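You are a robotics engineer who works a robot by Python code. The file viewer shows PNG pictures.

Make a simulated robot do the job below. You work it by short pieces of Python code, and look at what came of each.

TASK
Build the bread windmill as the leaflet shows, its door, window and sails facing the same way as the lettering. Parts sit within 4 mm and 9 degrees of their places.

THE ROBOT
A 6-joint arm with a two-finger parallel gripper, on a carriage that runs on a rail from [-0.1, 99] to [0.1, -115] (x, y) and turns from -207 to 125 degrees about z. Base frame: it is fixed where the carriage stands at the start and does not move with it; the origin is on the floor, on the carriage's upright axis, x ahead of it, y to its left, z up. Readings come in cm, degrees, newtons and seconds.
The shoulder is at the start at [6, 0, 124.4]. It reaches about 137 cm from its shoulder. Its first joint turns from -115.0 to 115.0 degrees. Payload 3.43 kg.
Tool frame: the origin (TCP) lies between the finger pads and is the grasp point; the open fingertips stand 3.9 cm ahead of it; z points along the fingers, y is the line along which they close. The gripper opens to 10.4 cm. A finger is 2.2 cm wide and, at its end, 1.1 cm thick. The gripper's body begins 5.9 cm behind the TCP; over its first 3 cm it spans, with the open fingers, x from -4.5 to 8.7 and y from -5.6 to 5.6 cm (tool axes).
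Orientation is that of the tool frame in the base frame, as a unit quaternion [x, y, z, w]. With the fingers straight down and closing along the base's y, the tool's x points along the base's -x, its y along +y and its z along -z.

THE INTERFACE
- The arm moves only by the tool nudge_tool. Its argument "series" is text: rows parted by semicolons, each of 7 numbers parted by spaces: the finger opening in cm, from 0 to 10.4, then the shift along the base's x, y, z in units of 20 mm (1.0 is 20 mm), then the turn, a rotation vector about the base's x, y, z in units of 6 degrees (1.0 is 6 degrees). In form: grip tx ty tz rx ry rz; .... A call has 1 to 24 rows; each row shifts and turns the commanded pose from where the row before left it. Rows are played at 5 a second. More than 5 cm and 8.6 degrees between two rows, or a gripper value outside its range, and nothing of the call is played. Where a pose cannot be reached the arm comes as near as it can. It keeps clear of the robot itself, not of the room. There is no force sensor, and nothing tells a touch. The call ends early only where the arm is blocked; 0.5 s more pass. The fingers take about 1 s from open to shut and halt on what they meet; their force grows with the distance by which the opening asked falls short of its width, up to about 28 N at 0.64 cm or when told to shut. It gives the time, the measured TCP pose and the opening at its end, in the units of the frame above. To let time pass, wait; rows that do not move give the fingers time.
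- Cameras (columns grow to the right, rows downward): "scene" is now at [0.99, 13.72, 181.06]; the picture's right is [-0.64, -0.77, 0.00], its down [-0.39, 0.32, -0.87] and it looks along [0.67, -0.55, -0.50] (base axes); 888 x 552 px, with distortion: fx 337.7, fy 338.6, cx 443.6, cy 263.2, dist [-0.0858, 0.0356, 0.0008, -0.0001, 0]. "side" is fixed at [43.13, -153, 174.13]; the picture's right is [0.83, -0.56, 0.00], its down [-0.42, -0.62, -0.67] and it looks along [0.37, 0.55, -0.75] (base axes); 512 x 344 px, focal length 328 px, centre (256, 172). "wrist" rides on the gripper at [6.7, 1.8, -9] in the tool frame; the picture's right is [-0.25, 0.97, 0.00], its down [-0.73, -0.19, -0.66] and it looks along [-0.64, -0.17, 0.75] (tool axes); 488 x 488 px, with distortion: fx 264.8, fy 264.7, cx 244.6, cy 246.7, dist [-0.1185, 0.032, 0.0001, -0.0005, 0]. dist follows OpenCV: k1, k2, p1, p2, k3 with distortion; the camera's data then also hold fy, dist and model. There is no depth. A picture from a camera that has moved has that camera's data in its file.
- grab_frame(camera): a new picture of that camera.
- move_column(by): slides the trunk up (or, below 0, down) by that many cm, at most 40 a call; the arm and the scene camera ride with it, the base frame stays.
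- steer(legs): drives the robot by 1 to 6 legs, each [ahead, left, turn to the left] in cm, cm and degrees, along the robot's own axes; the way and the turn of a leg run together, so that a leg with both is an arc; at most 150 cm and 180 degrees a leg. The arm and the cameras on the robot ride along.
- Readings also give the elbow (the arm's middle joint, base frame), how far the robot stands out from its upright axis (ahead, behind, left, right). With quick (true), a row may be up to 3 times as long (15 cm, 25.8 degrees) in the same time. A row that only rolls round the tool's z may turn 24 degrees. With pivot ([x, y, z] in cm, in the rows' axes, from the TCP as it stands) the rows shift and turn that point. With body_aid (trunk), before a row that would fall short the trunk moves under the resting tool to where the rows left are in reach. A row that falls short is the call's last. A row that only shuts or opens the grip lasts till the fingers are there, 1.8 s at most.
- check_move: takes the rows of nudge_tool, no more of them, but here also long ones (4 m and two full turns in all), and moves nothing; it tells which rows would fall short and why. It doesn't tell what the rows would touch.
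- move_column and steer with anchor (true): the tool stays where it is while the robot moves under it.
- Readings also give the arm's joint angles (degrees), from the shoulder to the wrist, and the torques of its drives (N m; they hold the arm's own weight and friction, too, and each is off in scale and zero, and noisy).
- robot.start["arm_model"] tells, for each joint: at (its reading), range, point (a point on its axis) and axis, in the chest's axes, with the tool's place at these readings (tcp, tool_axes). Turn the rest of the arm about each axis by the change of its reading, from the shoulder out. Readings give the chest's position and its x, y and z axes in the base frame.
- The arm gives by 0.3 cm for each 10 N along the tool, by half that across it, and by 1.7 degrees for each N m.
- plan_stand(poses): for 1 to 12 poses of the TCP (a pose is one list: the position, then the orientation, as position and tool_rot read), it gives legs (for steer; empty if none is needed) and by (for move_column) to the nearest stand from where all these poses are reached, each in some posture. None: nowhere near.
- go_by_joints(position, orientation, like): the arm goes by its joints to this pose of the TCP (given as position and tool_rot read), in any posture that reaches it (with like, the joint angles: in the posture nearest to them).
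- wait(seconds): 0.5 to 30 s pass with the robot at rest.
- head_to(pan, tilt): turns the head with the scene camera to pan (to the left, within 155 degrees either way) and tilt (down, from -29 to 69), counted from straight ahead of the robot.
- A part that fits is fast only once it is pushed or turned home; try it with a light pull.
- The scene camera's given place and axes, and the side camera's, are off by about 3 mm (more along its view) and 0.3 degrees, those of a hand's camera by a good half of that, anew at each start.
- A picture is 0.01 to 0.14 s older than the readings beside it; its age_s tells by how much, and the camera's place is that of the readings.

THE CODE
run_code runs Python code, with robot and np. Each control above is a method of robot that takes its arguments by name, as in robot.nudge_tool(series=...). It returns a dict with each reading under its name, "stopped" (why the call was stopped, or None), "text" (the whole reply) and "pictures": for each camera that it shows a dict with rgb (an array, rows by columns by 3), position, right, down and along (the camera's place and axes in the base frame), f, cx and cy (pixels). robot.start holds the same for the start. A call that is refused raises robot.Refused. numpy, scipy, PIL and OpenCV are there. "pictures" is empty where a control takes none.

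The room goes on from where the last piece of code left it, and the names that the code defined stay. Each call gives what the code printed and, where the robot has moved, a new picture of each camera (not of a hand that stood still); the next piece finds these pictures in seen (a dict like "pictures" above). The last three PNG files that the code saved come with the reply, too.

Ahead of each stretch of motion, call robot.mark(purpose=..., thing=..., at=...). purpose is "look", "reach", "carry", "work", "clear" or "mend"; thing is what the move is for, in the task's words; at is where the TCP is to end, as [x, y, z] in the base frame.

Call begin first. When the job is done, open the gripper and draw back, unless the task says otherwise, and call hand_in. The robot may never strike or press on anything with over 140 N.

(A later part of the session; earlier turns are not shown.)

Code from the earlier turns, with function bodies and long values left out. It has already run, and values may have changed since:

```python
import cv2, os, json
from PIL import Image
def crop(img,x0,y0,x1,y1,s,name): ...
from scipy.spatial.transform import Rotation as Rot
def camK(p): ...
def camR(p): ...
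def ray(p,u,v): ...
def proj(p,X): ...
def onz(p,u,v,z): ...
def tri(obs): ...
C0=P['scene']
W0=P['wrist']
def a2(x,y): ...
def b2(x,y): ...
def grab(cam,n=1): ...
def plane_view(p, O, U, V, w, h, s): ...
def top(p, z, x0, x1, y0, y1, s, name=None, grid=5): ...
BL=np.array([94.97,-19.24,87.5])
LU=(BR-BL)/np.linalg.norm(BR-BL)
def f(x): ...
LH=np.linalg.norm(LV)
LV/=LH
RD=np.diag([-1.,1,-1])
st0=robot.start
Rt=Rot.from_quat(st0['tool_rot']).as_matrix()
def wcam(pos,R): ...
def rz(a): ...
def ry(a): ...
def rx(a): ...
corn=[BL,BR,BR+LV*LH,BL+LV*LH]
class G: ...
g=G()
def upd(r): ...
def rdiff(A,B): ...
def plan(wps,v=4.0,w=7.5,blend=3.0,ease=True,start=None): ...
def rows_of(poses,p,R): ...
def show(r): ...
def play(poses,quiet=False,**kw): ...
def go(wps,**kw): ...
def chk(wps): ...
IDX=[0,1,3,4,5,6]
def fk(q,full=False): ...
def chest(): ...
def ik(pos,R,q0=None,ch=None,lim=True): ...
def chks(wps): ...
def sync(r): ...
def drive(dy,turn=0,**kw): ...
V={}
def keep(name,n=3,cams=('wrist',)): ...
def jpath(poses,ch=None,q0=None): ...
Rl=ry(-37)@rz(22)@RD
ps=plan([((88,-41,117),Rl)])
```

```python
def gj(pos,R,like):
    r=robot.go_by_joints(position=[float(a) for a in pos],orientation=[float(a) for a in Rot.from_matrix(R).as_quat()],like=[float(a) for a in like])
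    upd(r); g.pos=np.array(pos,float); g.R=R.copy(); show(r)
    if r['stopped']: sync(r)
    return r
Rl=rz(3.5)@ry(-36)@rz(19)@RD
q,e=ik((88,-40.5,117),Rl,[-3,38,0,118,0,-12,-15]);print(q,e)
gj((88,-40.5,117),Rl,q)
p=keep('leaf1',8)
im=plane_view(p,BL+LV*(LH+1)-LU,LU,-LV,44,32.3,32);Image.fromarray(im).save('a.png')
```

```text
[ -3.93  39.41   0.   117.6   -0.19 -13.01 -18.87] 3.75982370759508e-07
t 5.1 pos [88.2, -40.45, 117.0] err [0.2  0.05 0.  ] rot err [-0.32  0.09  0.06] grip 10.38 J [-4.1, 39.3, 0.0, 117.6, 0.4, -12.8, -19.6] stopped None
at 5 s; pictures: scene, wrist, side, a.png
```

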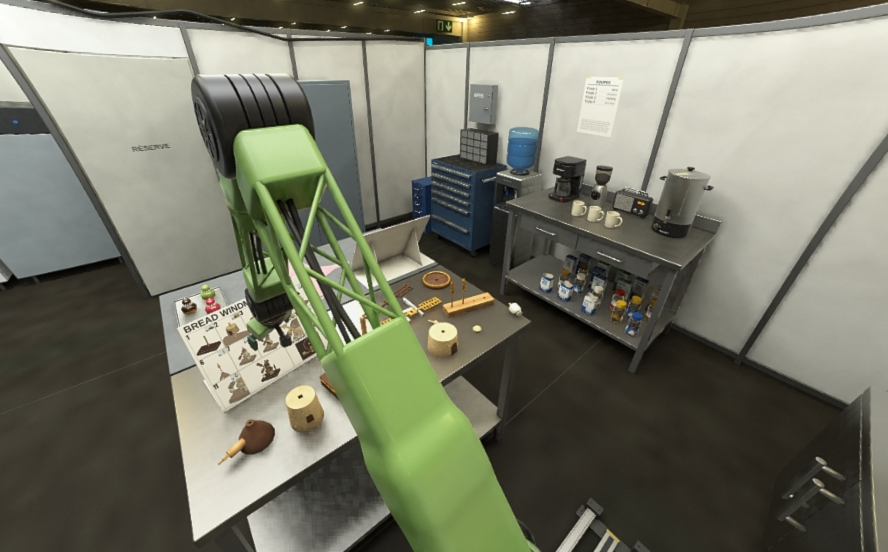

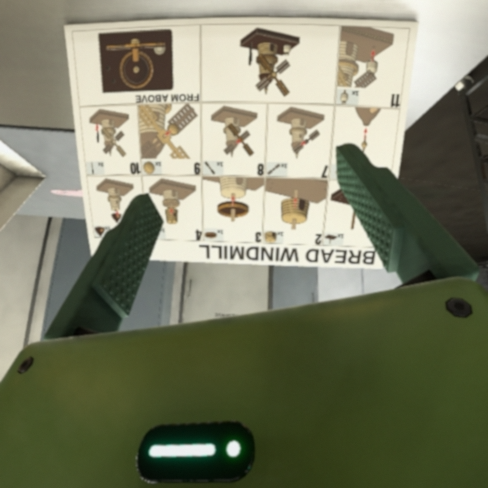

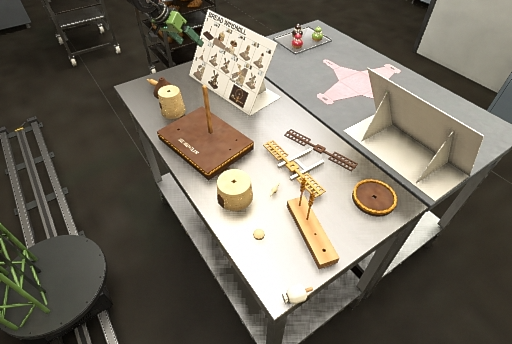

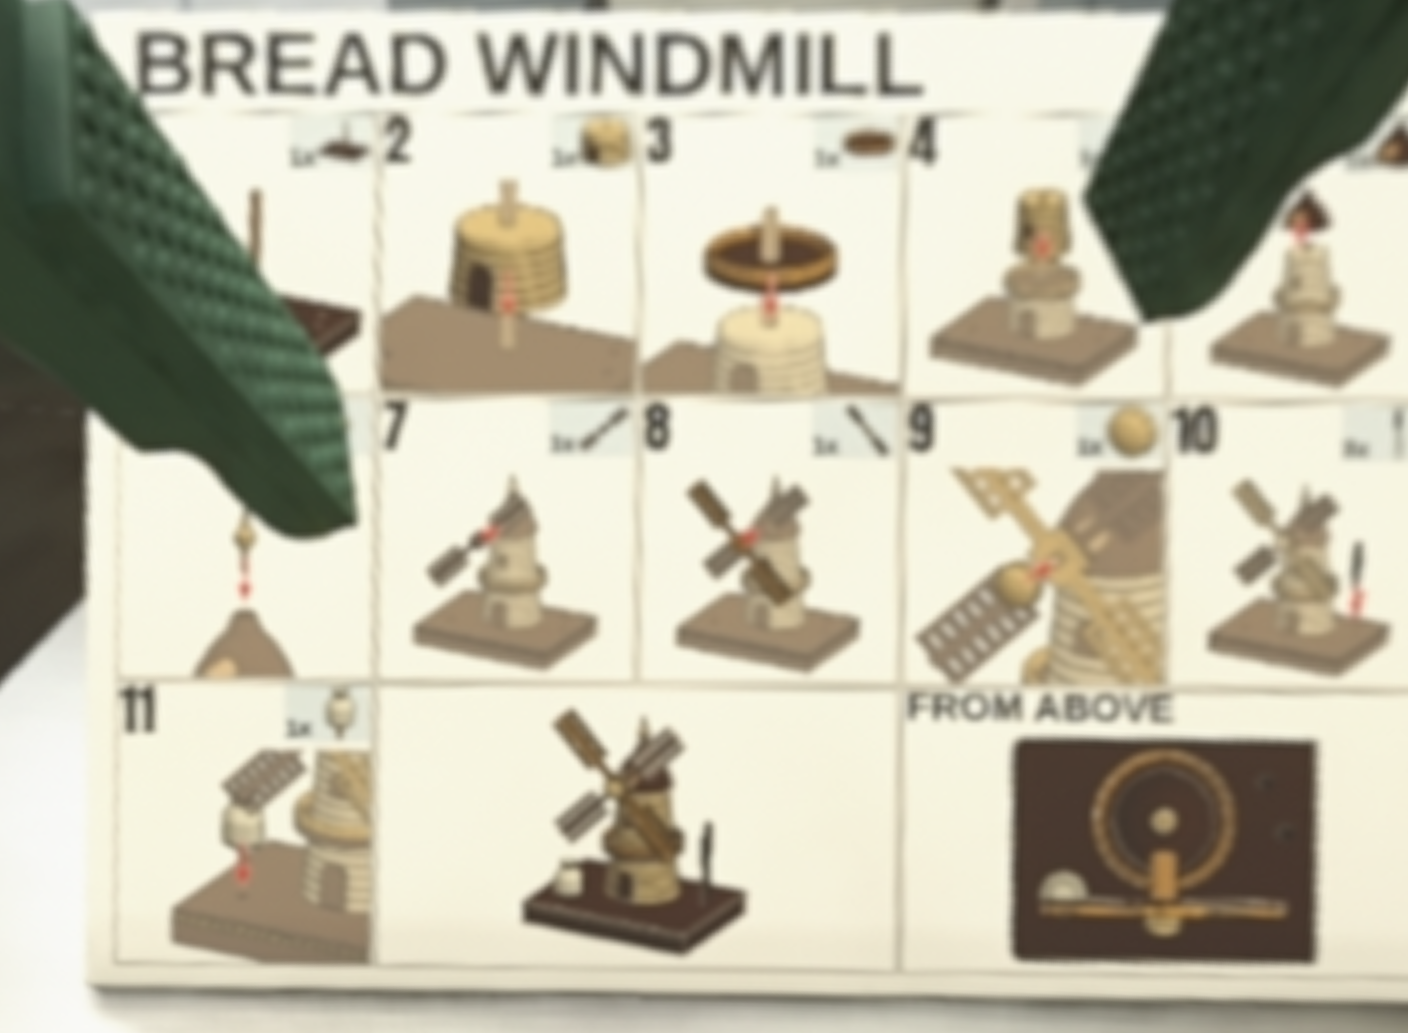

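```python
def sharp(img,sig=1.0,n=15):
    x=img.astype(np.float32)/255+.01;e=x.copy()
    for i in range(n):
        e*=cv2.GaussianBlur(x/np.maximum(cv2.GaussianBlur(e,(0,0),sig),1e-3),(0,0),sig)
    return np.clip((e-.01)*255,0,255).astype(np.uint8)
def SH(p,sig=1.0,n=15):
    q=dict(p);q['rgb']=sharp(p['rgb'],sig,n);return q
p=SH(keep('leaf1',20),1.0,25)
im=plane_view(p,BL+LV*(LH-10.5)+LU*1.5,LU,-LV,23,19,60);Image.fromarray(im).save('a.png')
im=plane_view(p,BL+LV*(LH-10.5)+LU*23,LU,-LV,23,19,60);Image.fromarray(im).save('b.png')
crop(SH(V['w1'])['rgb'],230,90,460,220,6,'c.png')
```

```text
at 5 s; pictures: a.png, b.png, c.png
```

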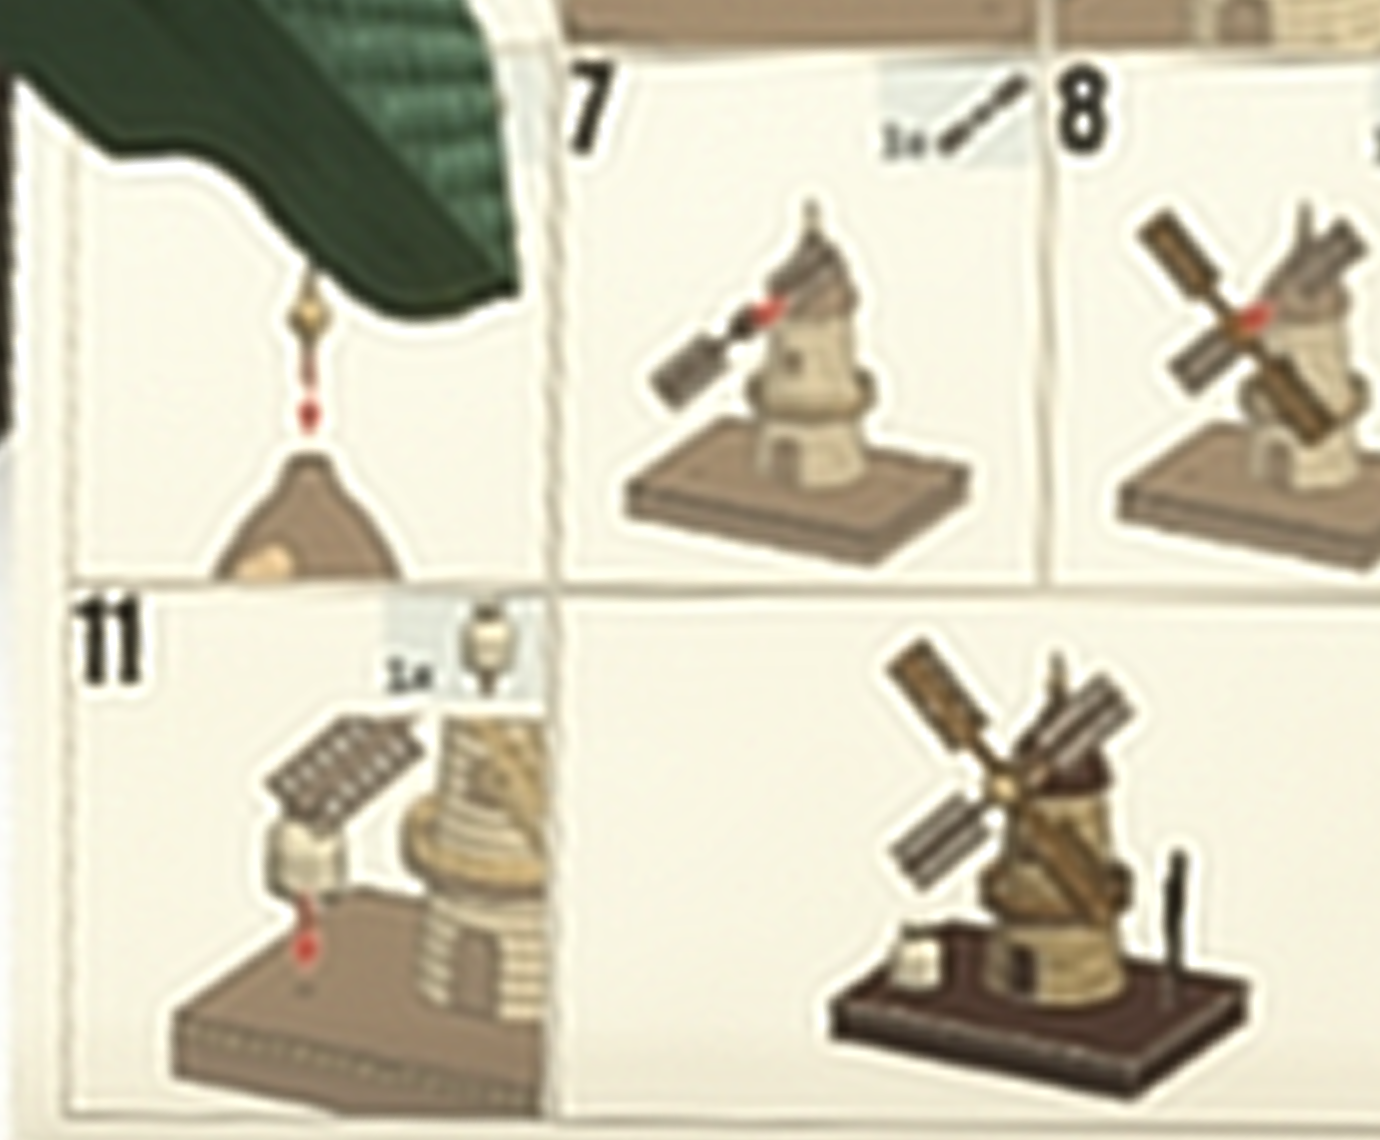

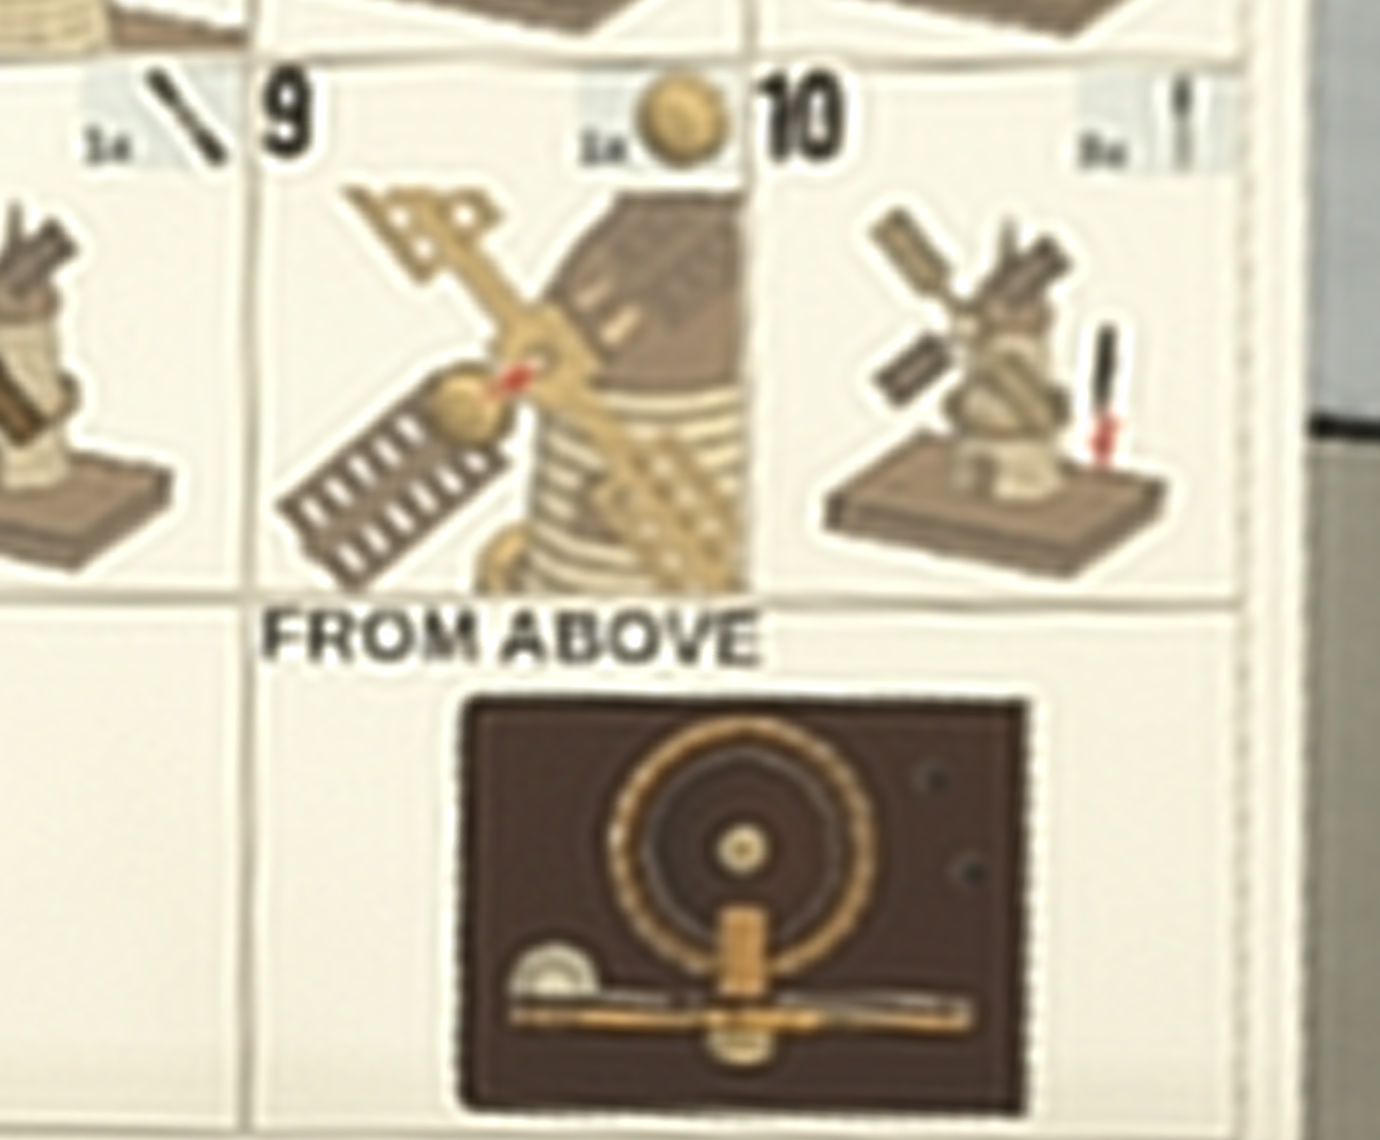

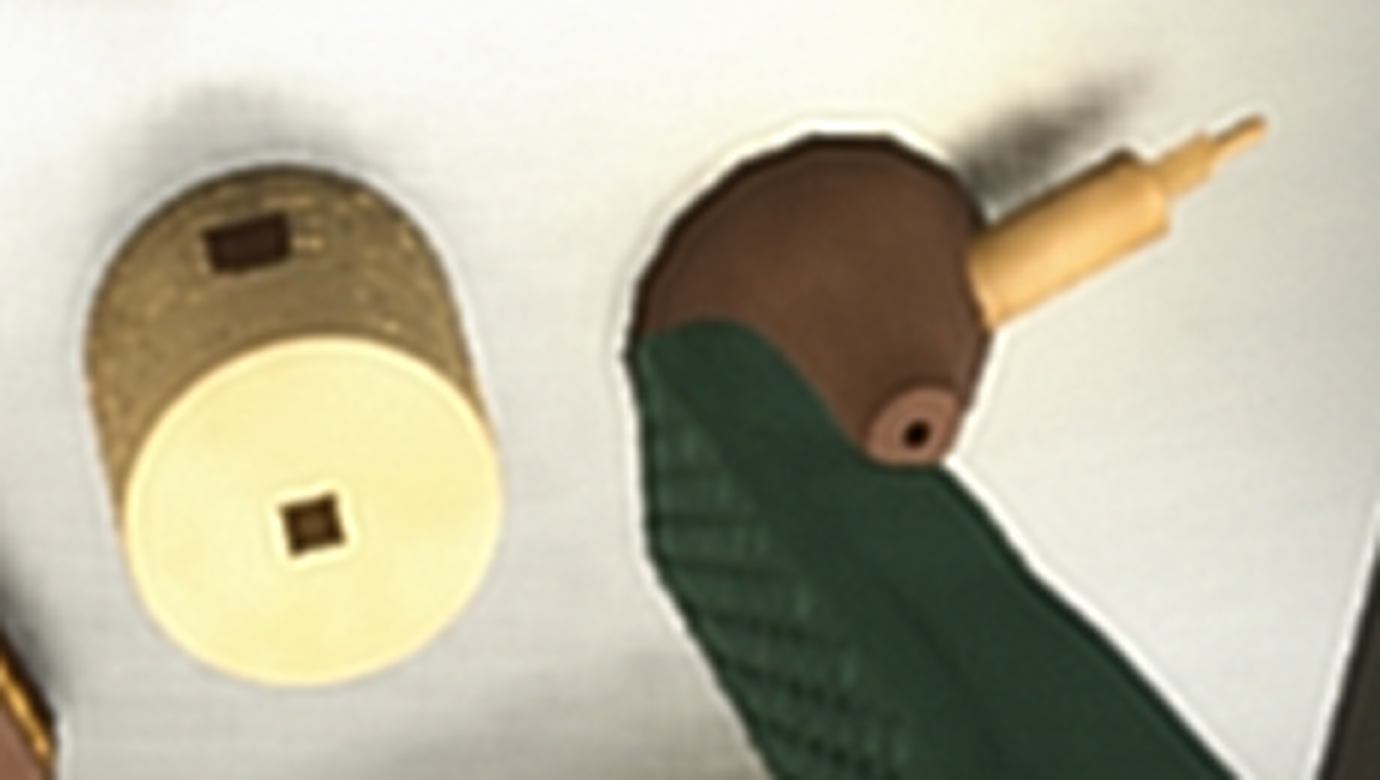

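```python
def cp(p,x0,y0,s):
    return lambda x,y:(p,x0+(x+.5)/s-.5,y0+(y+.5)/s-.5)
c1=cp(V['w1'],230,90,6)
print('upper hole',tri([c1(313,525),a2(275,365)]))
print('cap hole',tri([c1(917,432),a2(245,315)]))
print('cap pin tip',tri([c1(1262,123),a2(189,317)]))
C1=keep('leaf1',4,('scene',)); C1=V['leaf1_scene']
S0=grab('side',10)
crop(C1['rgb'],400,260,540,370,10,'a.png')
crop(S0['rgb'],205,160,290,245,14,'b.png')
crop(C1['rgb'],210,375,340,475,10,'c.png')
```

```text
upper hole (array([ 76.82, -41.54,  98.41]), [0.13, 0.13])
cap hole (array([ 79.07, -27.65,  96.03]), [0.16, 0.16])
cap pin tip (array([ 75.47, -17.93,  91.87]), [0.04, 0.04])
at 5 s; pictures: a.png, b.png, c.png
```

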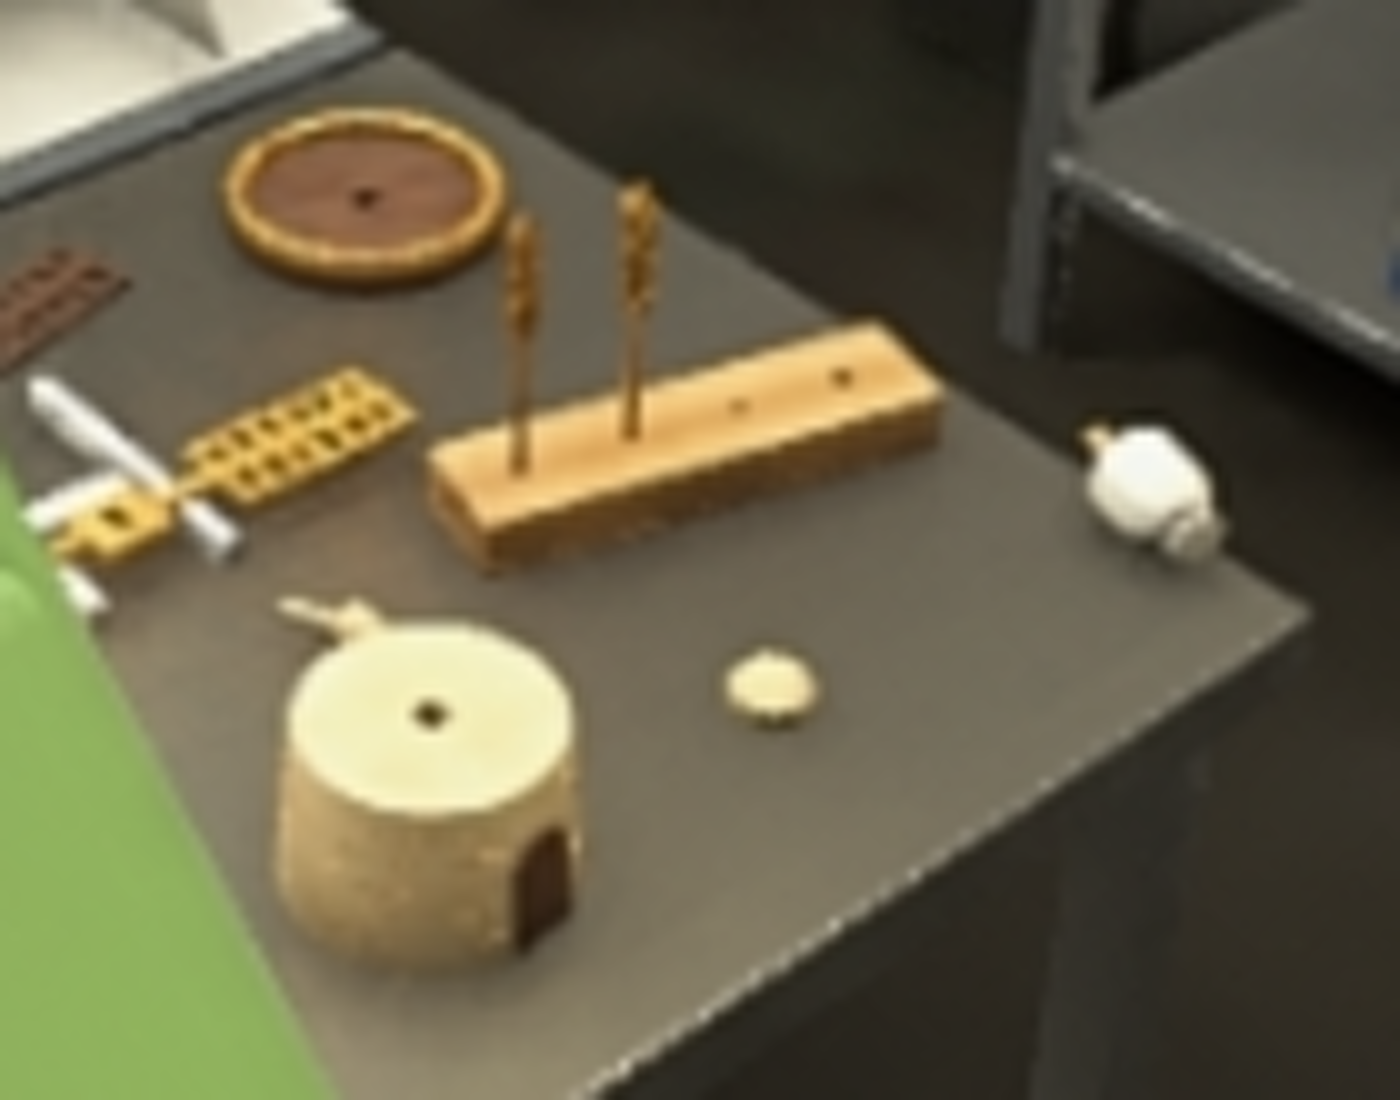

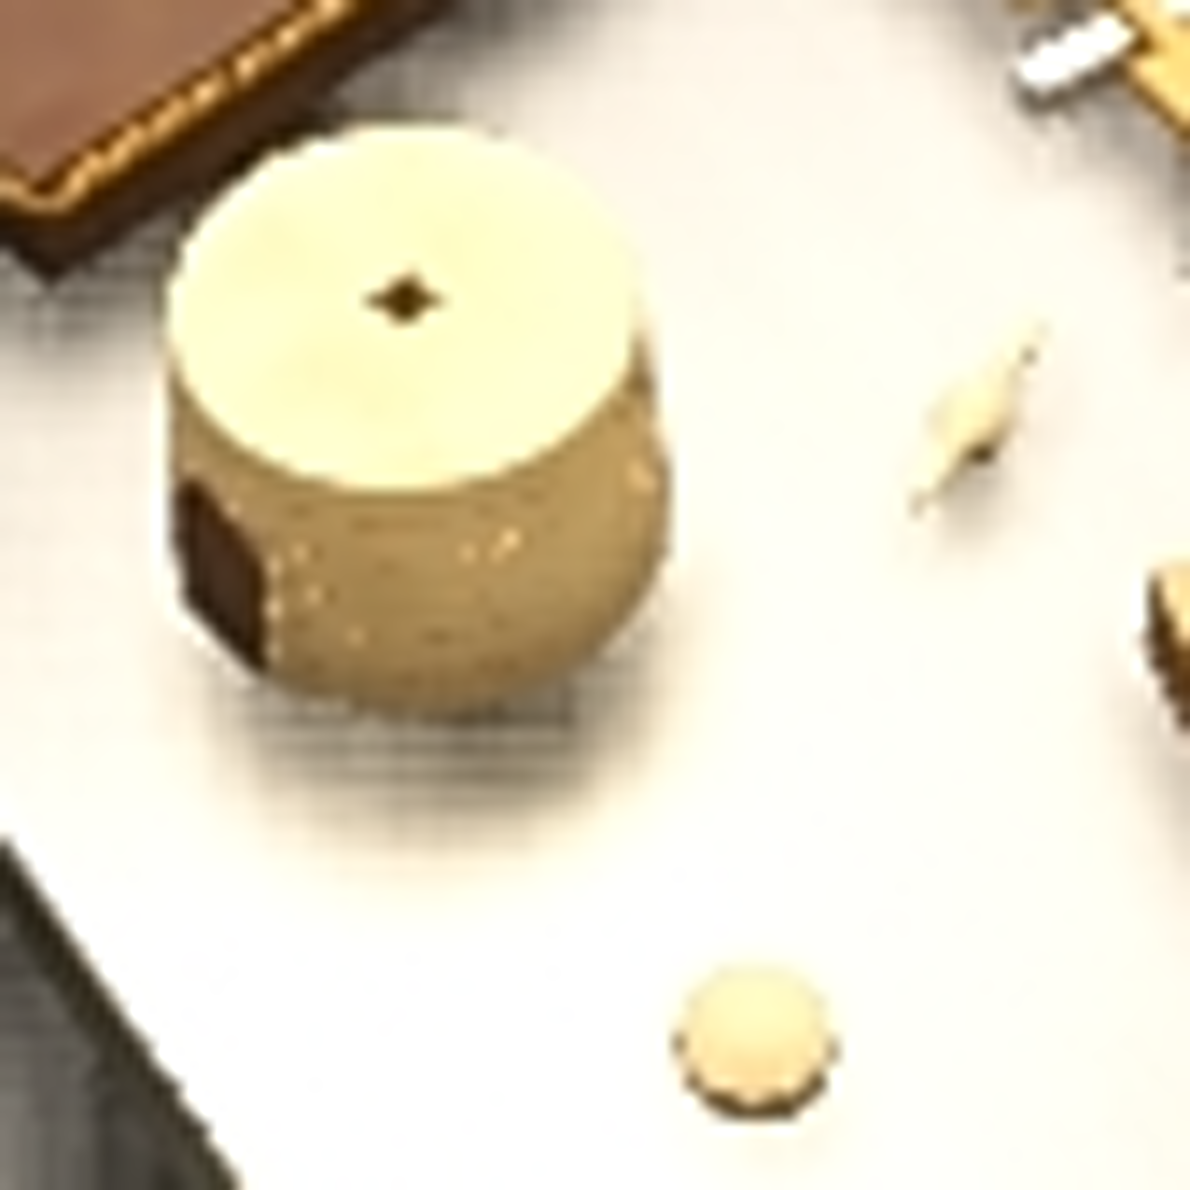

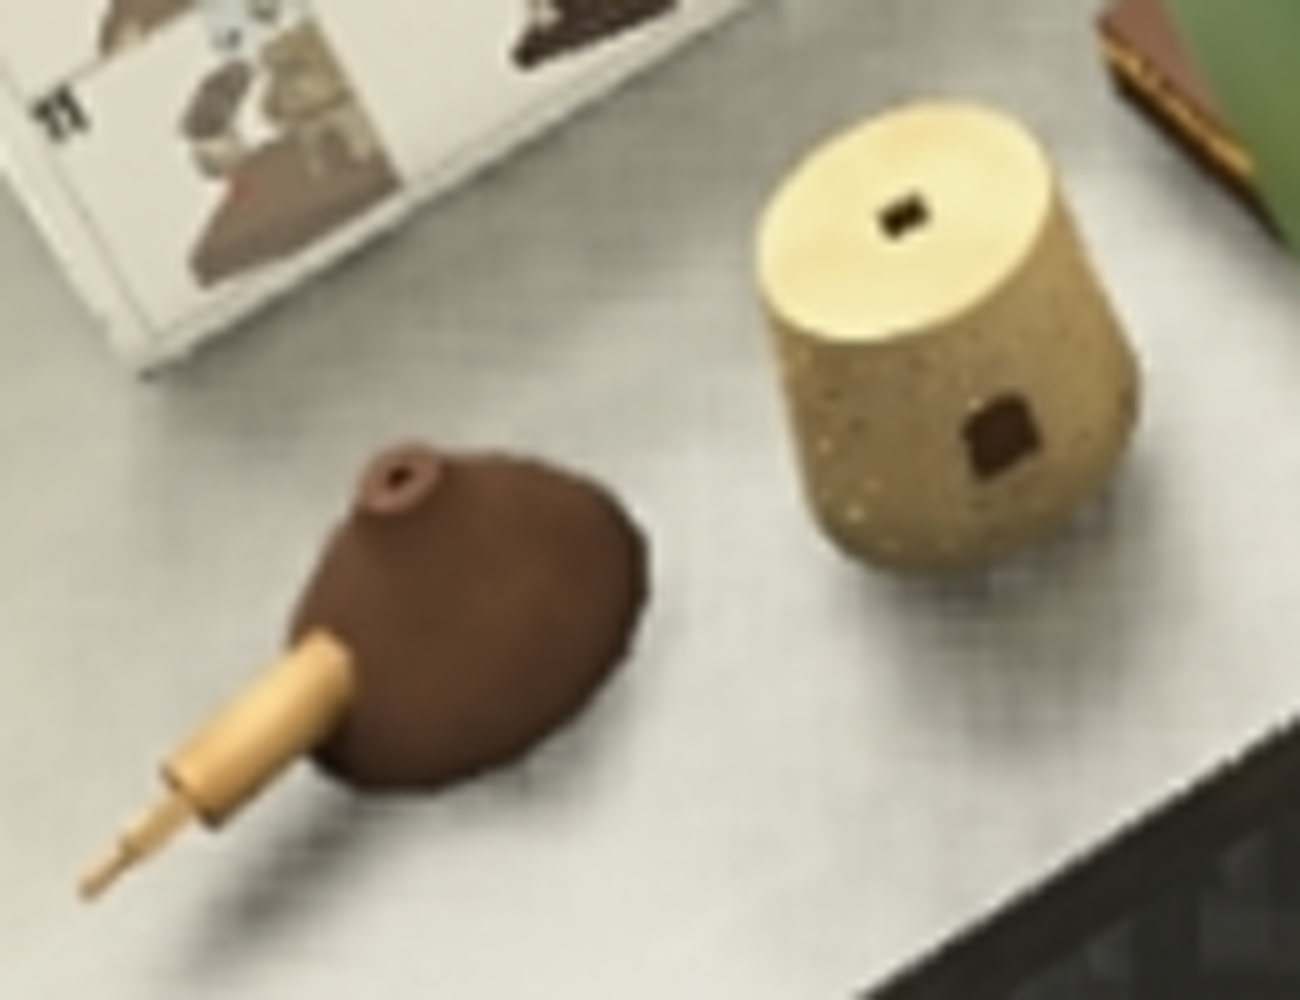

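```python
for dz in (0,-20,-30,-36):
    ch=(np.array([0,-88,124.45+dz]),np.eye(3))
    print(dz)
    for pos,yaw,pit in [((71,-94,97.5),0,22),((78,-66,123),11,22),((78,-66,103),11,22),((106,-118,92.5),0,0),((66,-69,116),11,90),((113,-93,92),0,0)]:
        print('  ',pos,*ik(pos,rz(yaw)@ry(-pit)@RD,[0,30,0,120,0,20 if pit<45 else -40,0],ch))
R=rz(-8)@ry(-14)@RD
q,e=ik((71,-55,117),R,[8,30,0,125,0,10,0]);print(q,e)
print(proj(wcam((71,-55,117),R),[[81.9,-65.7,112.5],[81.9,-65.7,92.2],[72.7,-57.3,92.3],[87.8,-74.8,92.3],[83.3,-77.5,92.2]]))
```

```text
0
   (71, -94, 97.5) [  6.01  51.65   0.   133.76  -4.9  -27.38  -1.23] 1.903646169764988e-06
   (78, -66, 123) [-17.7   31.96   0.   118.32 -17.75   8.25  23.79] 7.120985419968718e-06
   (78, -66, 103) [-17.7   47.9    0.   121.54  12.58 -11.58  -6.11] 2.3328882568130173e-06
   (106, -118, 92.5) [ 16.7   72.1    0.    59.84  -0.    48.07 -16.7 ] 3.270612905316383e-06
   (66, -69, 116) [ -21.6    56.62    0.    147.     13.09 -114.6     5.23] 4.406504495028992
   (113, -93, 92) [ 2.68 74.98  0.   52.62 -0.   52.4  -2.68] 4.109397651666035e-06
-20
   (71, -94, 97.5) [  6.01  32.03   0.   132.5  -19.36  -6.8   13.66] 6.541758322445421e-06
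   (78, -66, 123) [-17.7   20.23   0.   107.82  -4.99  30.18  10.54] 9.835059349575099e-07
   (78, -66, 103) [-17.7   31.96   0.   118.32 -17.75   8.25  23.79] 7.120985419968718e-06
   (106, -118, 92.5) [ 16.7   61.07   0.    60.07  -0.    58.86 -16.7 ] 3.470278999659917e-06
   (66, -69, 116) [-21.45  28.22   0.   147.    11.53 -83.7   -0.97] 3.668207844358715
   (113, -93, 92) [ 2.68 64.11  0.   53.14 -0.   62.74 -2.68] 4.274340876491523e-06
-30
   (71, -94, 97.5) [  6.02  23.44   0.   128.74  20.84   6.34 -26.3 ] 1.073670909346897e-05
   (78, -66, 123) [-17.7   16.52   0.   100.01  -3.77  41.67   9.04] 1.0700460586426337e-06
   (78, -66, 103) [-17.7   25.43   0.   113.93  -7.74  18.94  13.55] 1.6931893885891785e-06
   (106, -118, 92.5) [ 16.7   57.     0.    56.61  -0.    66.39 -16.7 ] 3.949146928258827e-06
   (66, -69, 116) [-20.95  17.09   0.   147.    10.37 -74.27  -2.83] 0.10710187123386575
   (113, -93, 92) [ 2.68 60.32  0.   49.37 -0.   70.31 -2.68] 4.943053853069527e-06
-36
   (71, -94, 97.5) [  6.02  18.98   0.   125.6    9.53  13.71 -14.85] 2.598668158172628e-06
   (78, -66, 123) [-17.7   15.04   0.    94.47  -3.34  48.67   8.42] 1.2820859763602557e-06
   (78, -66, 103) [-17.7   22.14   0.   110.47  -5.8   25.64  11.45] 1.121888729595187e-06
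   (106, -118, 92.5) [ 16.7   55.17   0.    53.21  -0.    71.63 -16.7 ] 4.432597695295249e-06
   (66, -69, 116) [-20.94  10.77   0.   143.37  11.02 -64.55  -4.78] 1.2379711171975374e-06
   (113, -93, 92) [ 2.68 58.74  0.   45.51 -0.   75.75 -2.68] 5.6943967747873845e-06
[  7.87  32.96   0.   128.33   1.09   4.71  -1.44] 7.189003031650356e-07
[[181.5  289.43]
 [193.39 159.47]
 [217.21  70.91]
 [164.76 205.88]
 [134.39 193.19]]
at 5 s; pictures: none, as the robot has not moved
```

```python
robot.mark(purpose='reach',thing='lower tower',at=[70,-94,98])
R=rz(-10)@ry(-12)@RD
q,e=ik((71,-57,117),R,[8,30,0,125,0,10,0]);print(q,e)
gj((71,-57,117),R,q)
keep('w2',6,('wrist','scene'))
r=robot.move_column(by=-36,anchor=True);upd(r);show(r);print(r['text'])
keep('w3',6,('wrist','scene'))
crop(SH(V['w3'])['rgb'],60,20,360,330,4,'a.png')
```

```text
[  9.56  33.24   0.   126.99   0.09   7.78  -0.15] 1.1298084204722543e-07
t 7.0 pos [71.04, -56.83, 117.05] err [0.04 0.17 0.05] rot err [-0.12  0.14  0.29] grip 10.38 J [9.5, 33.1, 0.0, 127.0, 0.0, 8.0, -0.3] stopped None
t 12.9 pos [71.06, -56.85, 117.04] err [0.06 0.15 0.04] rot err [-0.12  0.14  0.29] grip 10.38 J [9.5, 11.8, 0.0, 105.7, 0.0, 50.6, -0.2] stopped None
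time: 12.9
position: [71.06, -56.85, 117.04]
tool_rot: [0.084, 0.991, -0.01, 0.103]
grip_width: 10.38
joint angles: [9.5, 11.8, 0.0, 105.7, 0.0, 50.6, -0.2]
joint torques: [1.81, -36.43, -0.3, -11.09, -0.23, -0.27, 0.03]
elbow: [24.24, -48.79, 154.93]
trunk travel left (down, up): [-49.9, 49.1]
robot x, y, heading: [0.0, -45.74, -0.5]
stands out: [74.4, 31.0, 167.6, 92.7]
chest position: [0.07, -45.45, 88.61]
chest axes: [[0.9999, -0.0105, -0.0001], [0.0105, 0.9999, 0.0], [0.0001, 0.0, 1.0]]
head pan, tilt: [-39.4, 29.9]
at 13 s; pictures: scene, wrist, side, a.png
```

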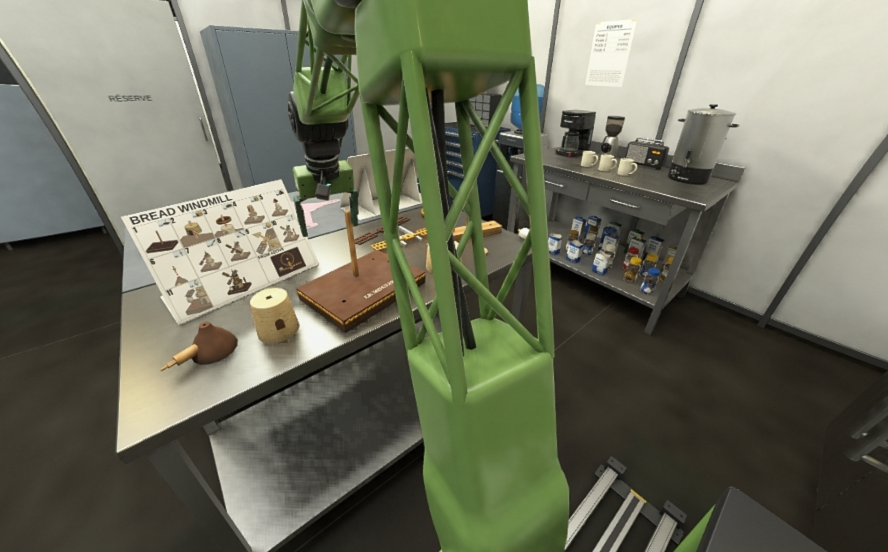

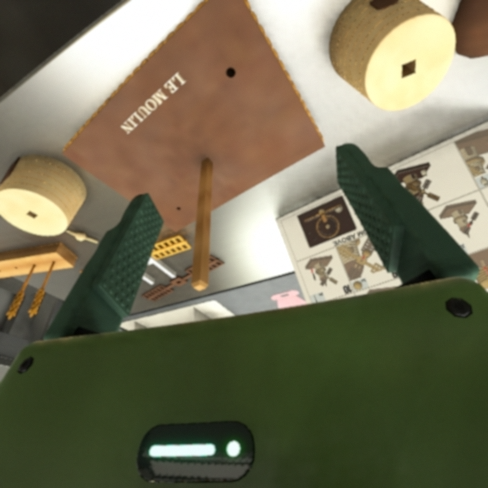

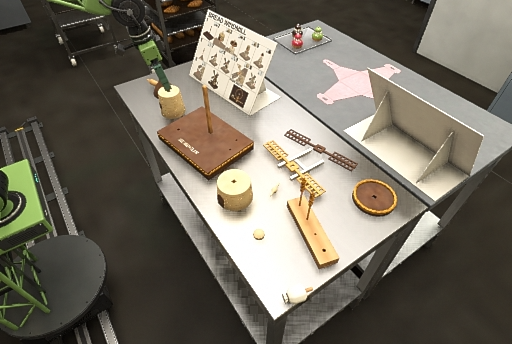

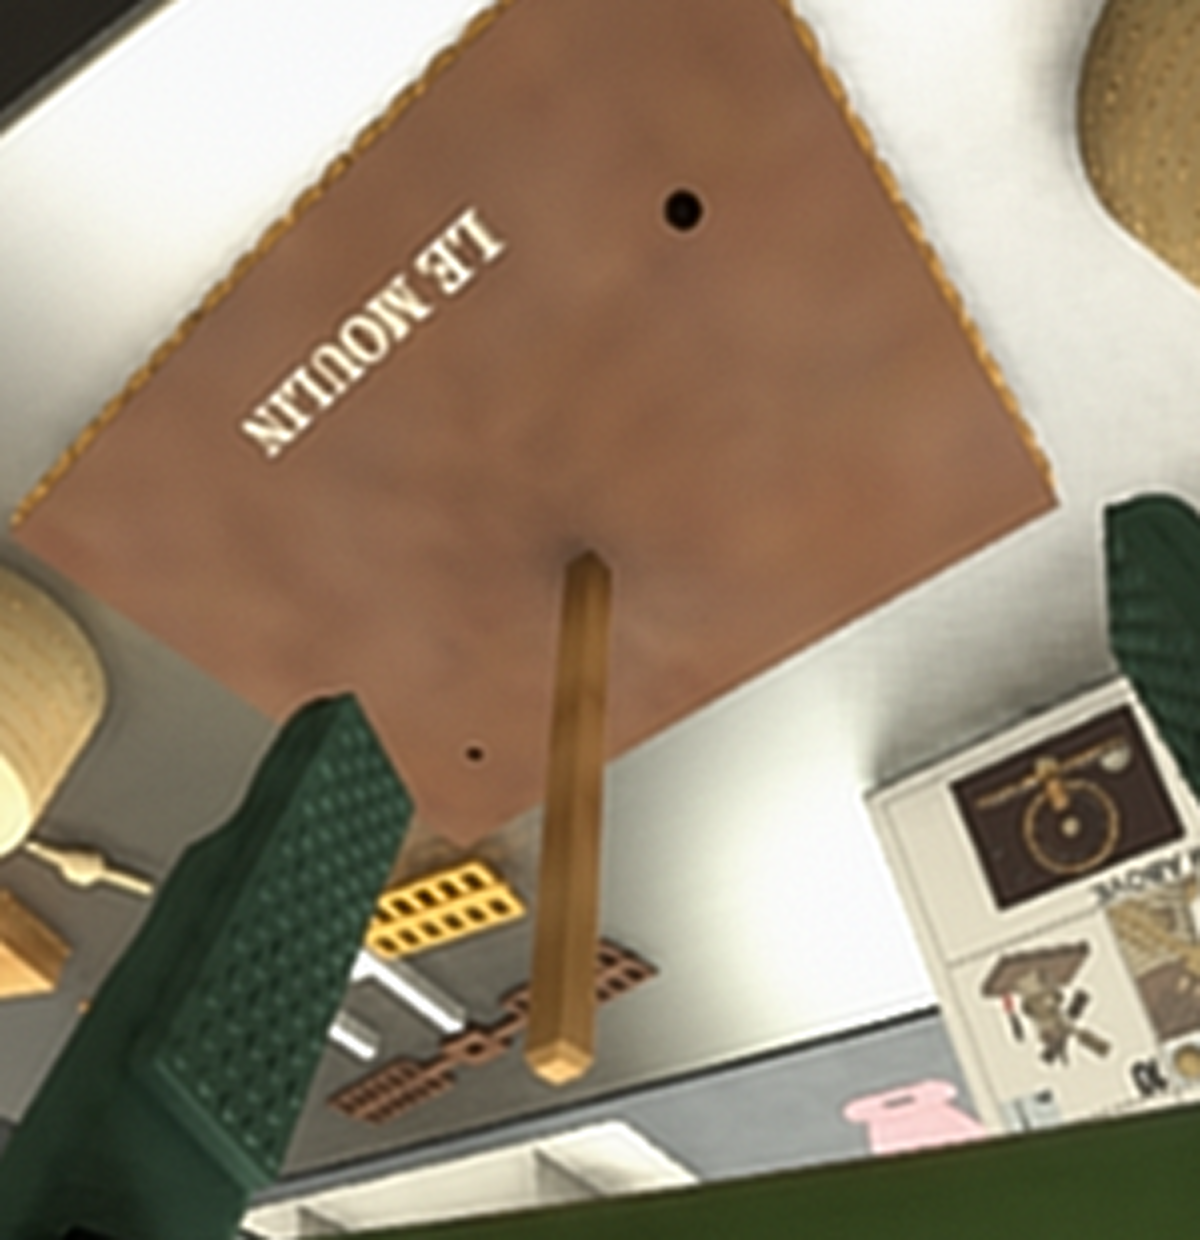

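```python
drive(-19)
keep('w4',6,('wrist','scene'))
drive(-23)
keep('w5',6,('wrist','scene'))
crop(SH(V['w4'])['rgb'],0,0,488,330,3,'a.png')
crop(SH(V['w5'])['rgb'],0,0,488,330,3,'b.png')
```

```text
drive [0.15, -64.41, -0.7] [70.89, -75.83, 117.07] None 10.38
drive [0.26, -86.87, -0.7] [71.26, -98.49, 116.95] None 10.38
at 17 s; pictures: scene, wrist, side, a.png, b.png
```

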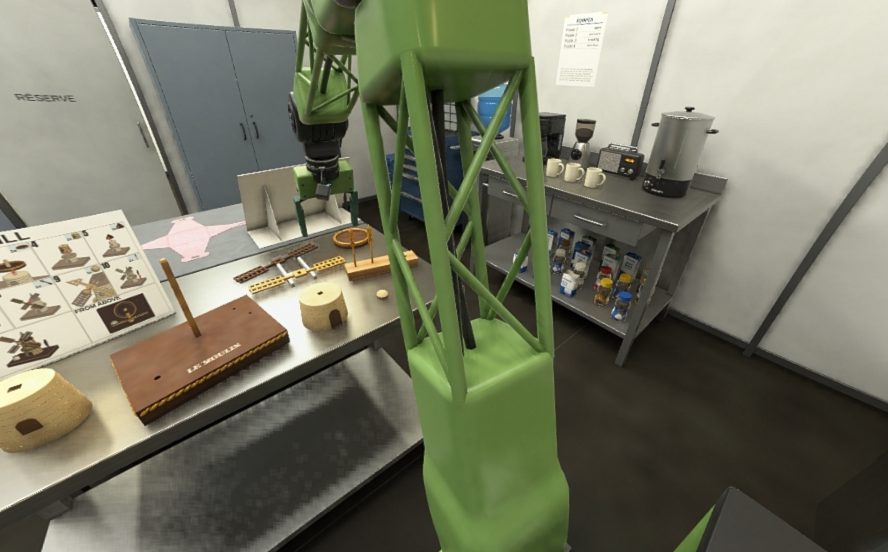

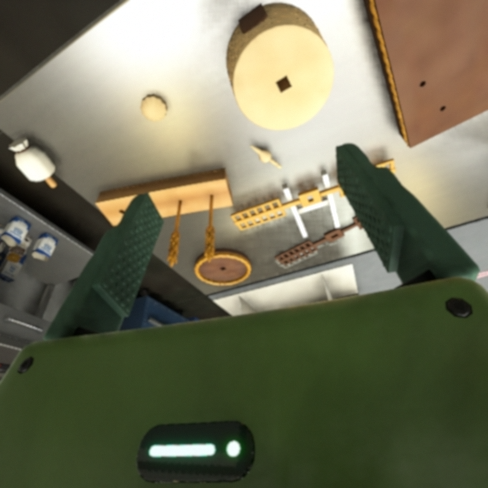

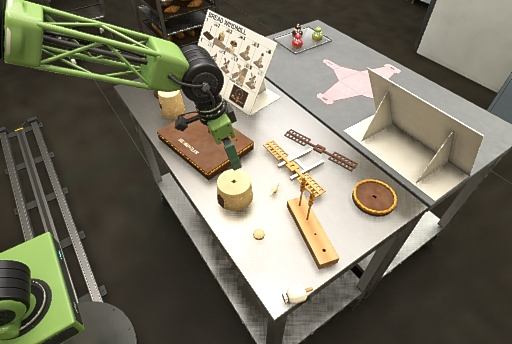

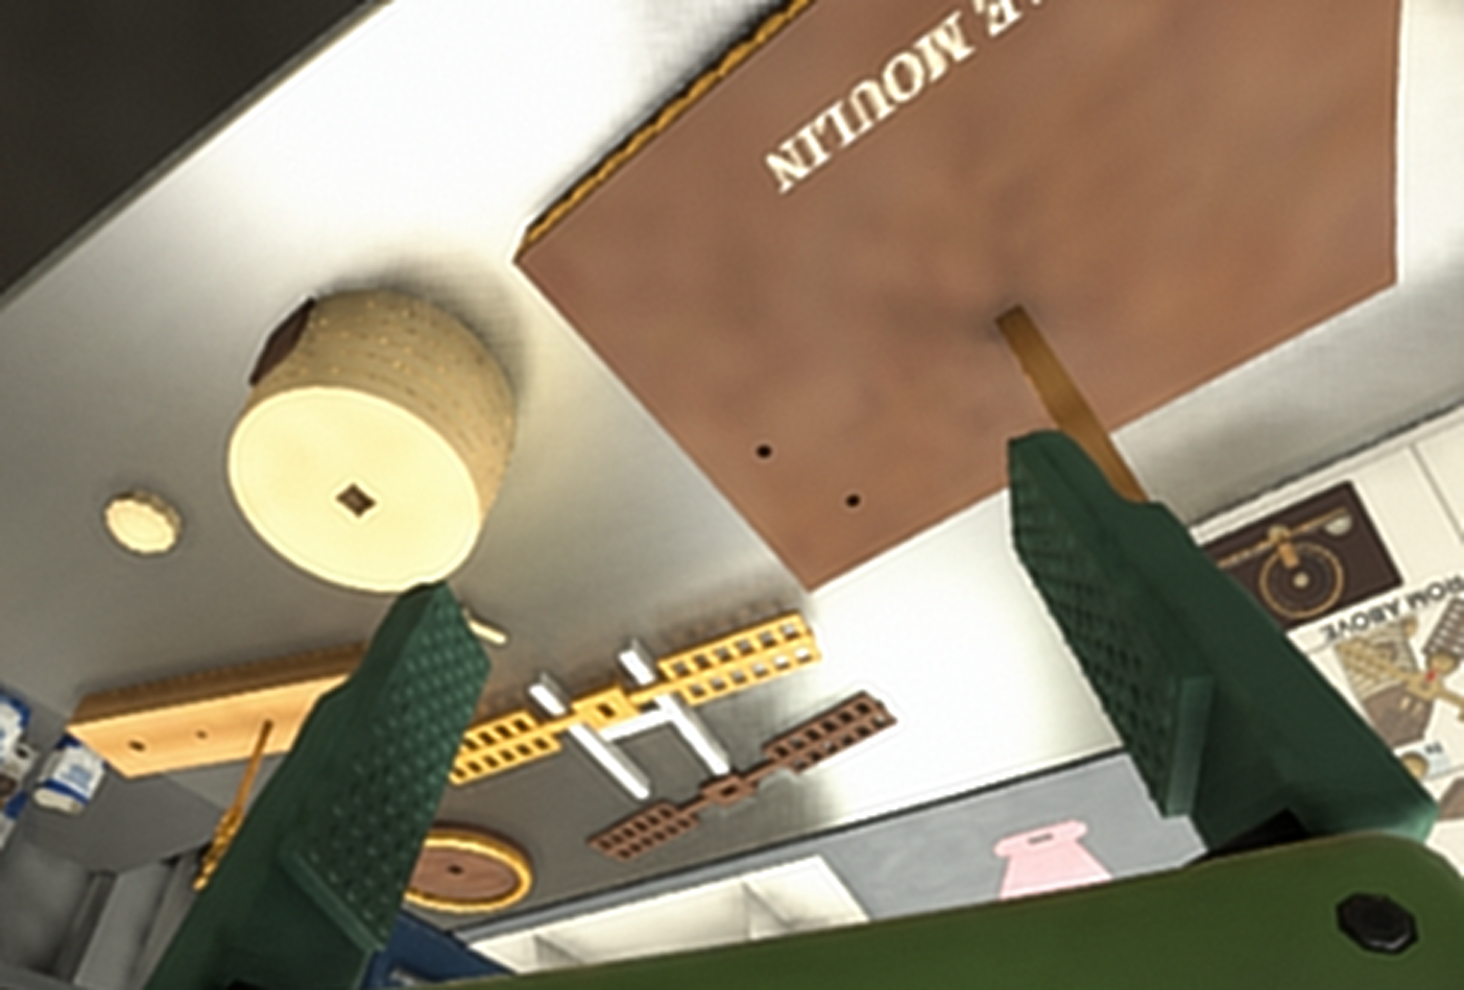

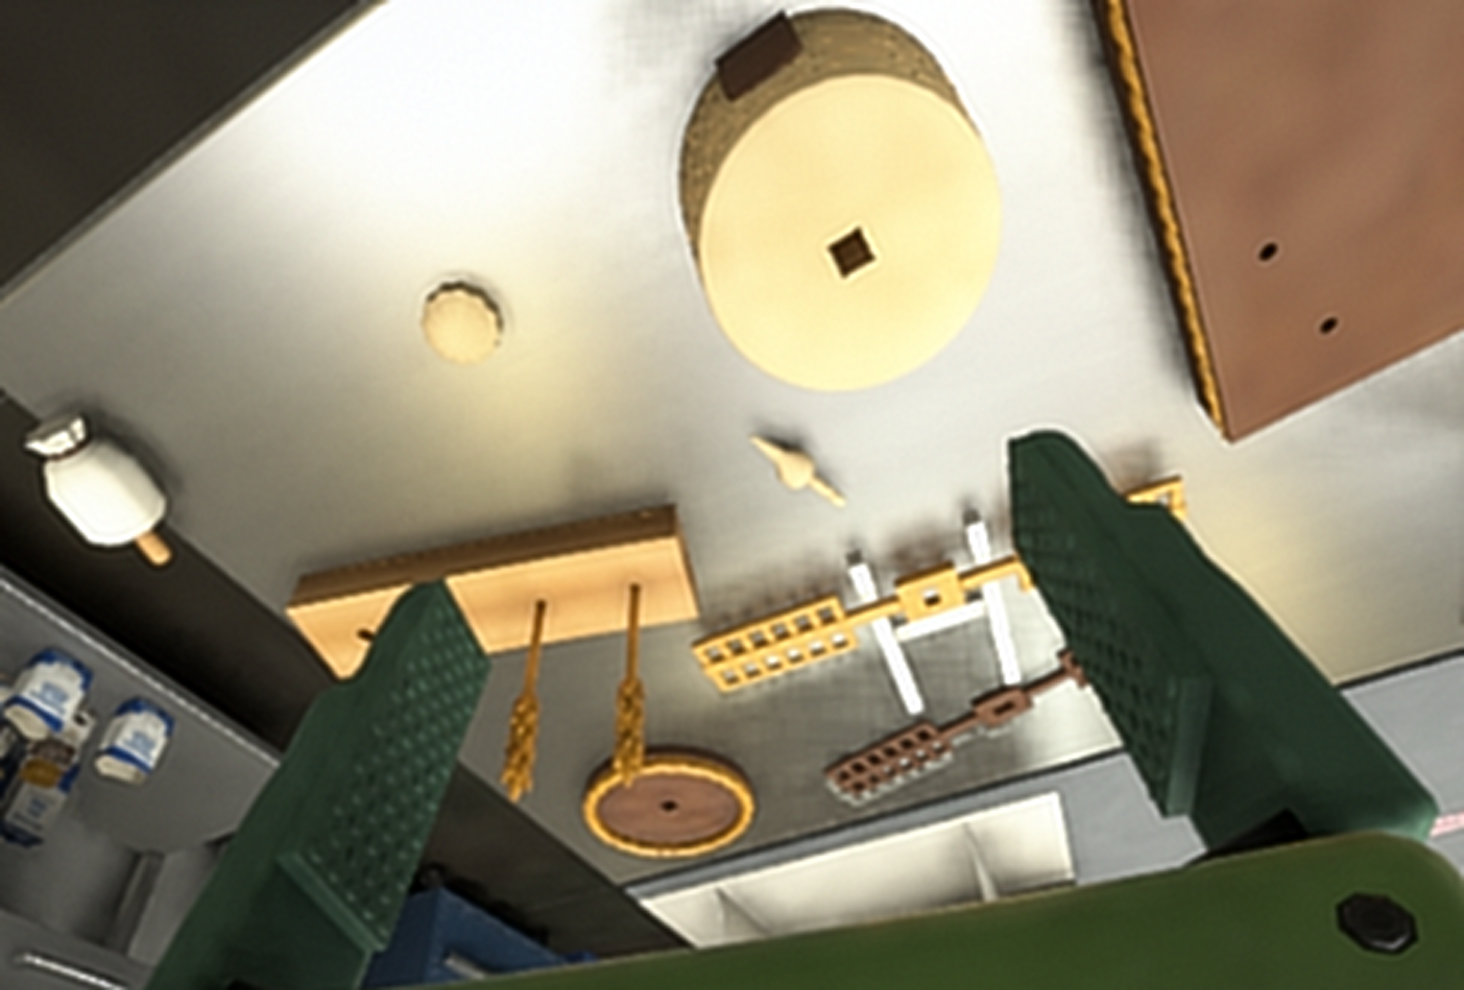

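```python
V['s0']=S0
V['w0']['tcp']=np.array(st0['position']);V['w0']['tR']=Rt
def kind(n): return 'side' if V[n]['rgb'].shape[1]==512 else ('scene' if V[n]['rgb'].shape[1]==888 else 'wrist')
def lin(img): return (img.astype(float)/255)**2.2
def blob(p,u,v,r,search=0):
    gI=lin(p['rgb']).mean(2);H,W=gI.shape
    if not(r+search+3<u<W-r-search-4 and r+search+3<v<H-r-search-4): return None
    if search:
        b=cv2.GaussianBlur(gI,(0,0),max(r/3,.7))/cv2.GaussianBlur(gI,(0,0),r*1.2)
        x0,y0=int(u-search),int(v-search);s=b[y0:y0+2*search+1,x0:x0+2*search+1]
        j,i=np.unravel_index(s.argmin(),s.shape);u,v=x0+i,y0+j
    yy,xx=np.mgrid[0:H,0:W]
    for it in range(4):
        d=np.hypot(xx-u,yy-v);ring=(d>r)&(d<r+2);bg=np.median(gI[ring])
        m=d<=r;w=np.clip((bg-gI[m])/bg-.08,0,.7)
        if w.sum()<.1: return None
        u,v=(w*xx[m]).sum()/w.sum(),(w*yy[m]).sum()/w.sum()
    return u,v,np.std(gI[ring])/bg,w.max()
LM={'hL':([72.7,-57.9,92.2],1.0),'hR1':([87.9,-75.2,92.2],.6),'hR2':([83.3,-78,92.2],.6),'t1':([75.1,-94.1,95.5],1.6),'t2':([76.8,-41.6,98.4],1.6),'cap':([79.07,-27.65,96.03],.5),'gal':([112.1,-120.6,89.3],1.6),
'ho4':([84.2,-126.6,91],1.0),'ho3':([85.7,-121.2,91],.55)}
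print(onz(*a2(896,1001),91),onz(*a2(861,936),91))
def detect(names,lms,search=5,CV=lambda n:V[n]):
    out=[];tiles=[]
    for n in names:
        p=CV(n);row=[]
        for l in lms:
            X,sz=LM[l];u,v=proj(p,X)[0];dep=(np.array(X)-p['position'])@p['along']
            r=sz*.62*p['f']/max(dep,1)+2.0
            b=blob(p,u,v,r,search) if dep>0 else None
            t=np.zeros((96,96,3),np.uint8)
            if b and b[2]<.2 and b[3]>.2:
                t=cv2.resize(cv2.getRectSubPix(p['rgb'],(24,24),(b[0],b[1])),(96,96),interpolation=cv2.INTER_CUBIC);cv2.circle(t,(48,48),1,(0,255,0),-1)
                cv2.putText(t,n[:8]+' '+l,(0,10),0,.35,(0,0,255),1);out.append((n,l,b[0],b[1],.25 if kind(n)!='side' else .35))
            row.append(t)
        tiles.append(np.vstack(row))
    Image.fromarray(np.hstack(tiles)).save('a.png');return out
print(list(V))
O1=detect(list(V),list(LM))
```

```text
[  84.14 -126.32   91.  ] [  85.57 -120.97   91.  ]
['w0', 'c0', 'w1', 'w1_scene', 'leaf1', 'leaf1_scene', 'w2', 'w2_scene', 'w3', 'w3_scene', 'w4', 'w4_scene', 'w5', 'w5_scene', 's0']
at 17 s; pictures: a.png
```

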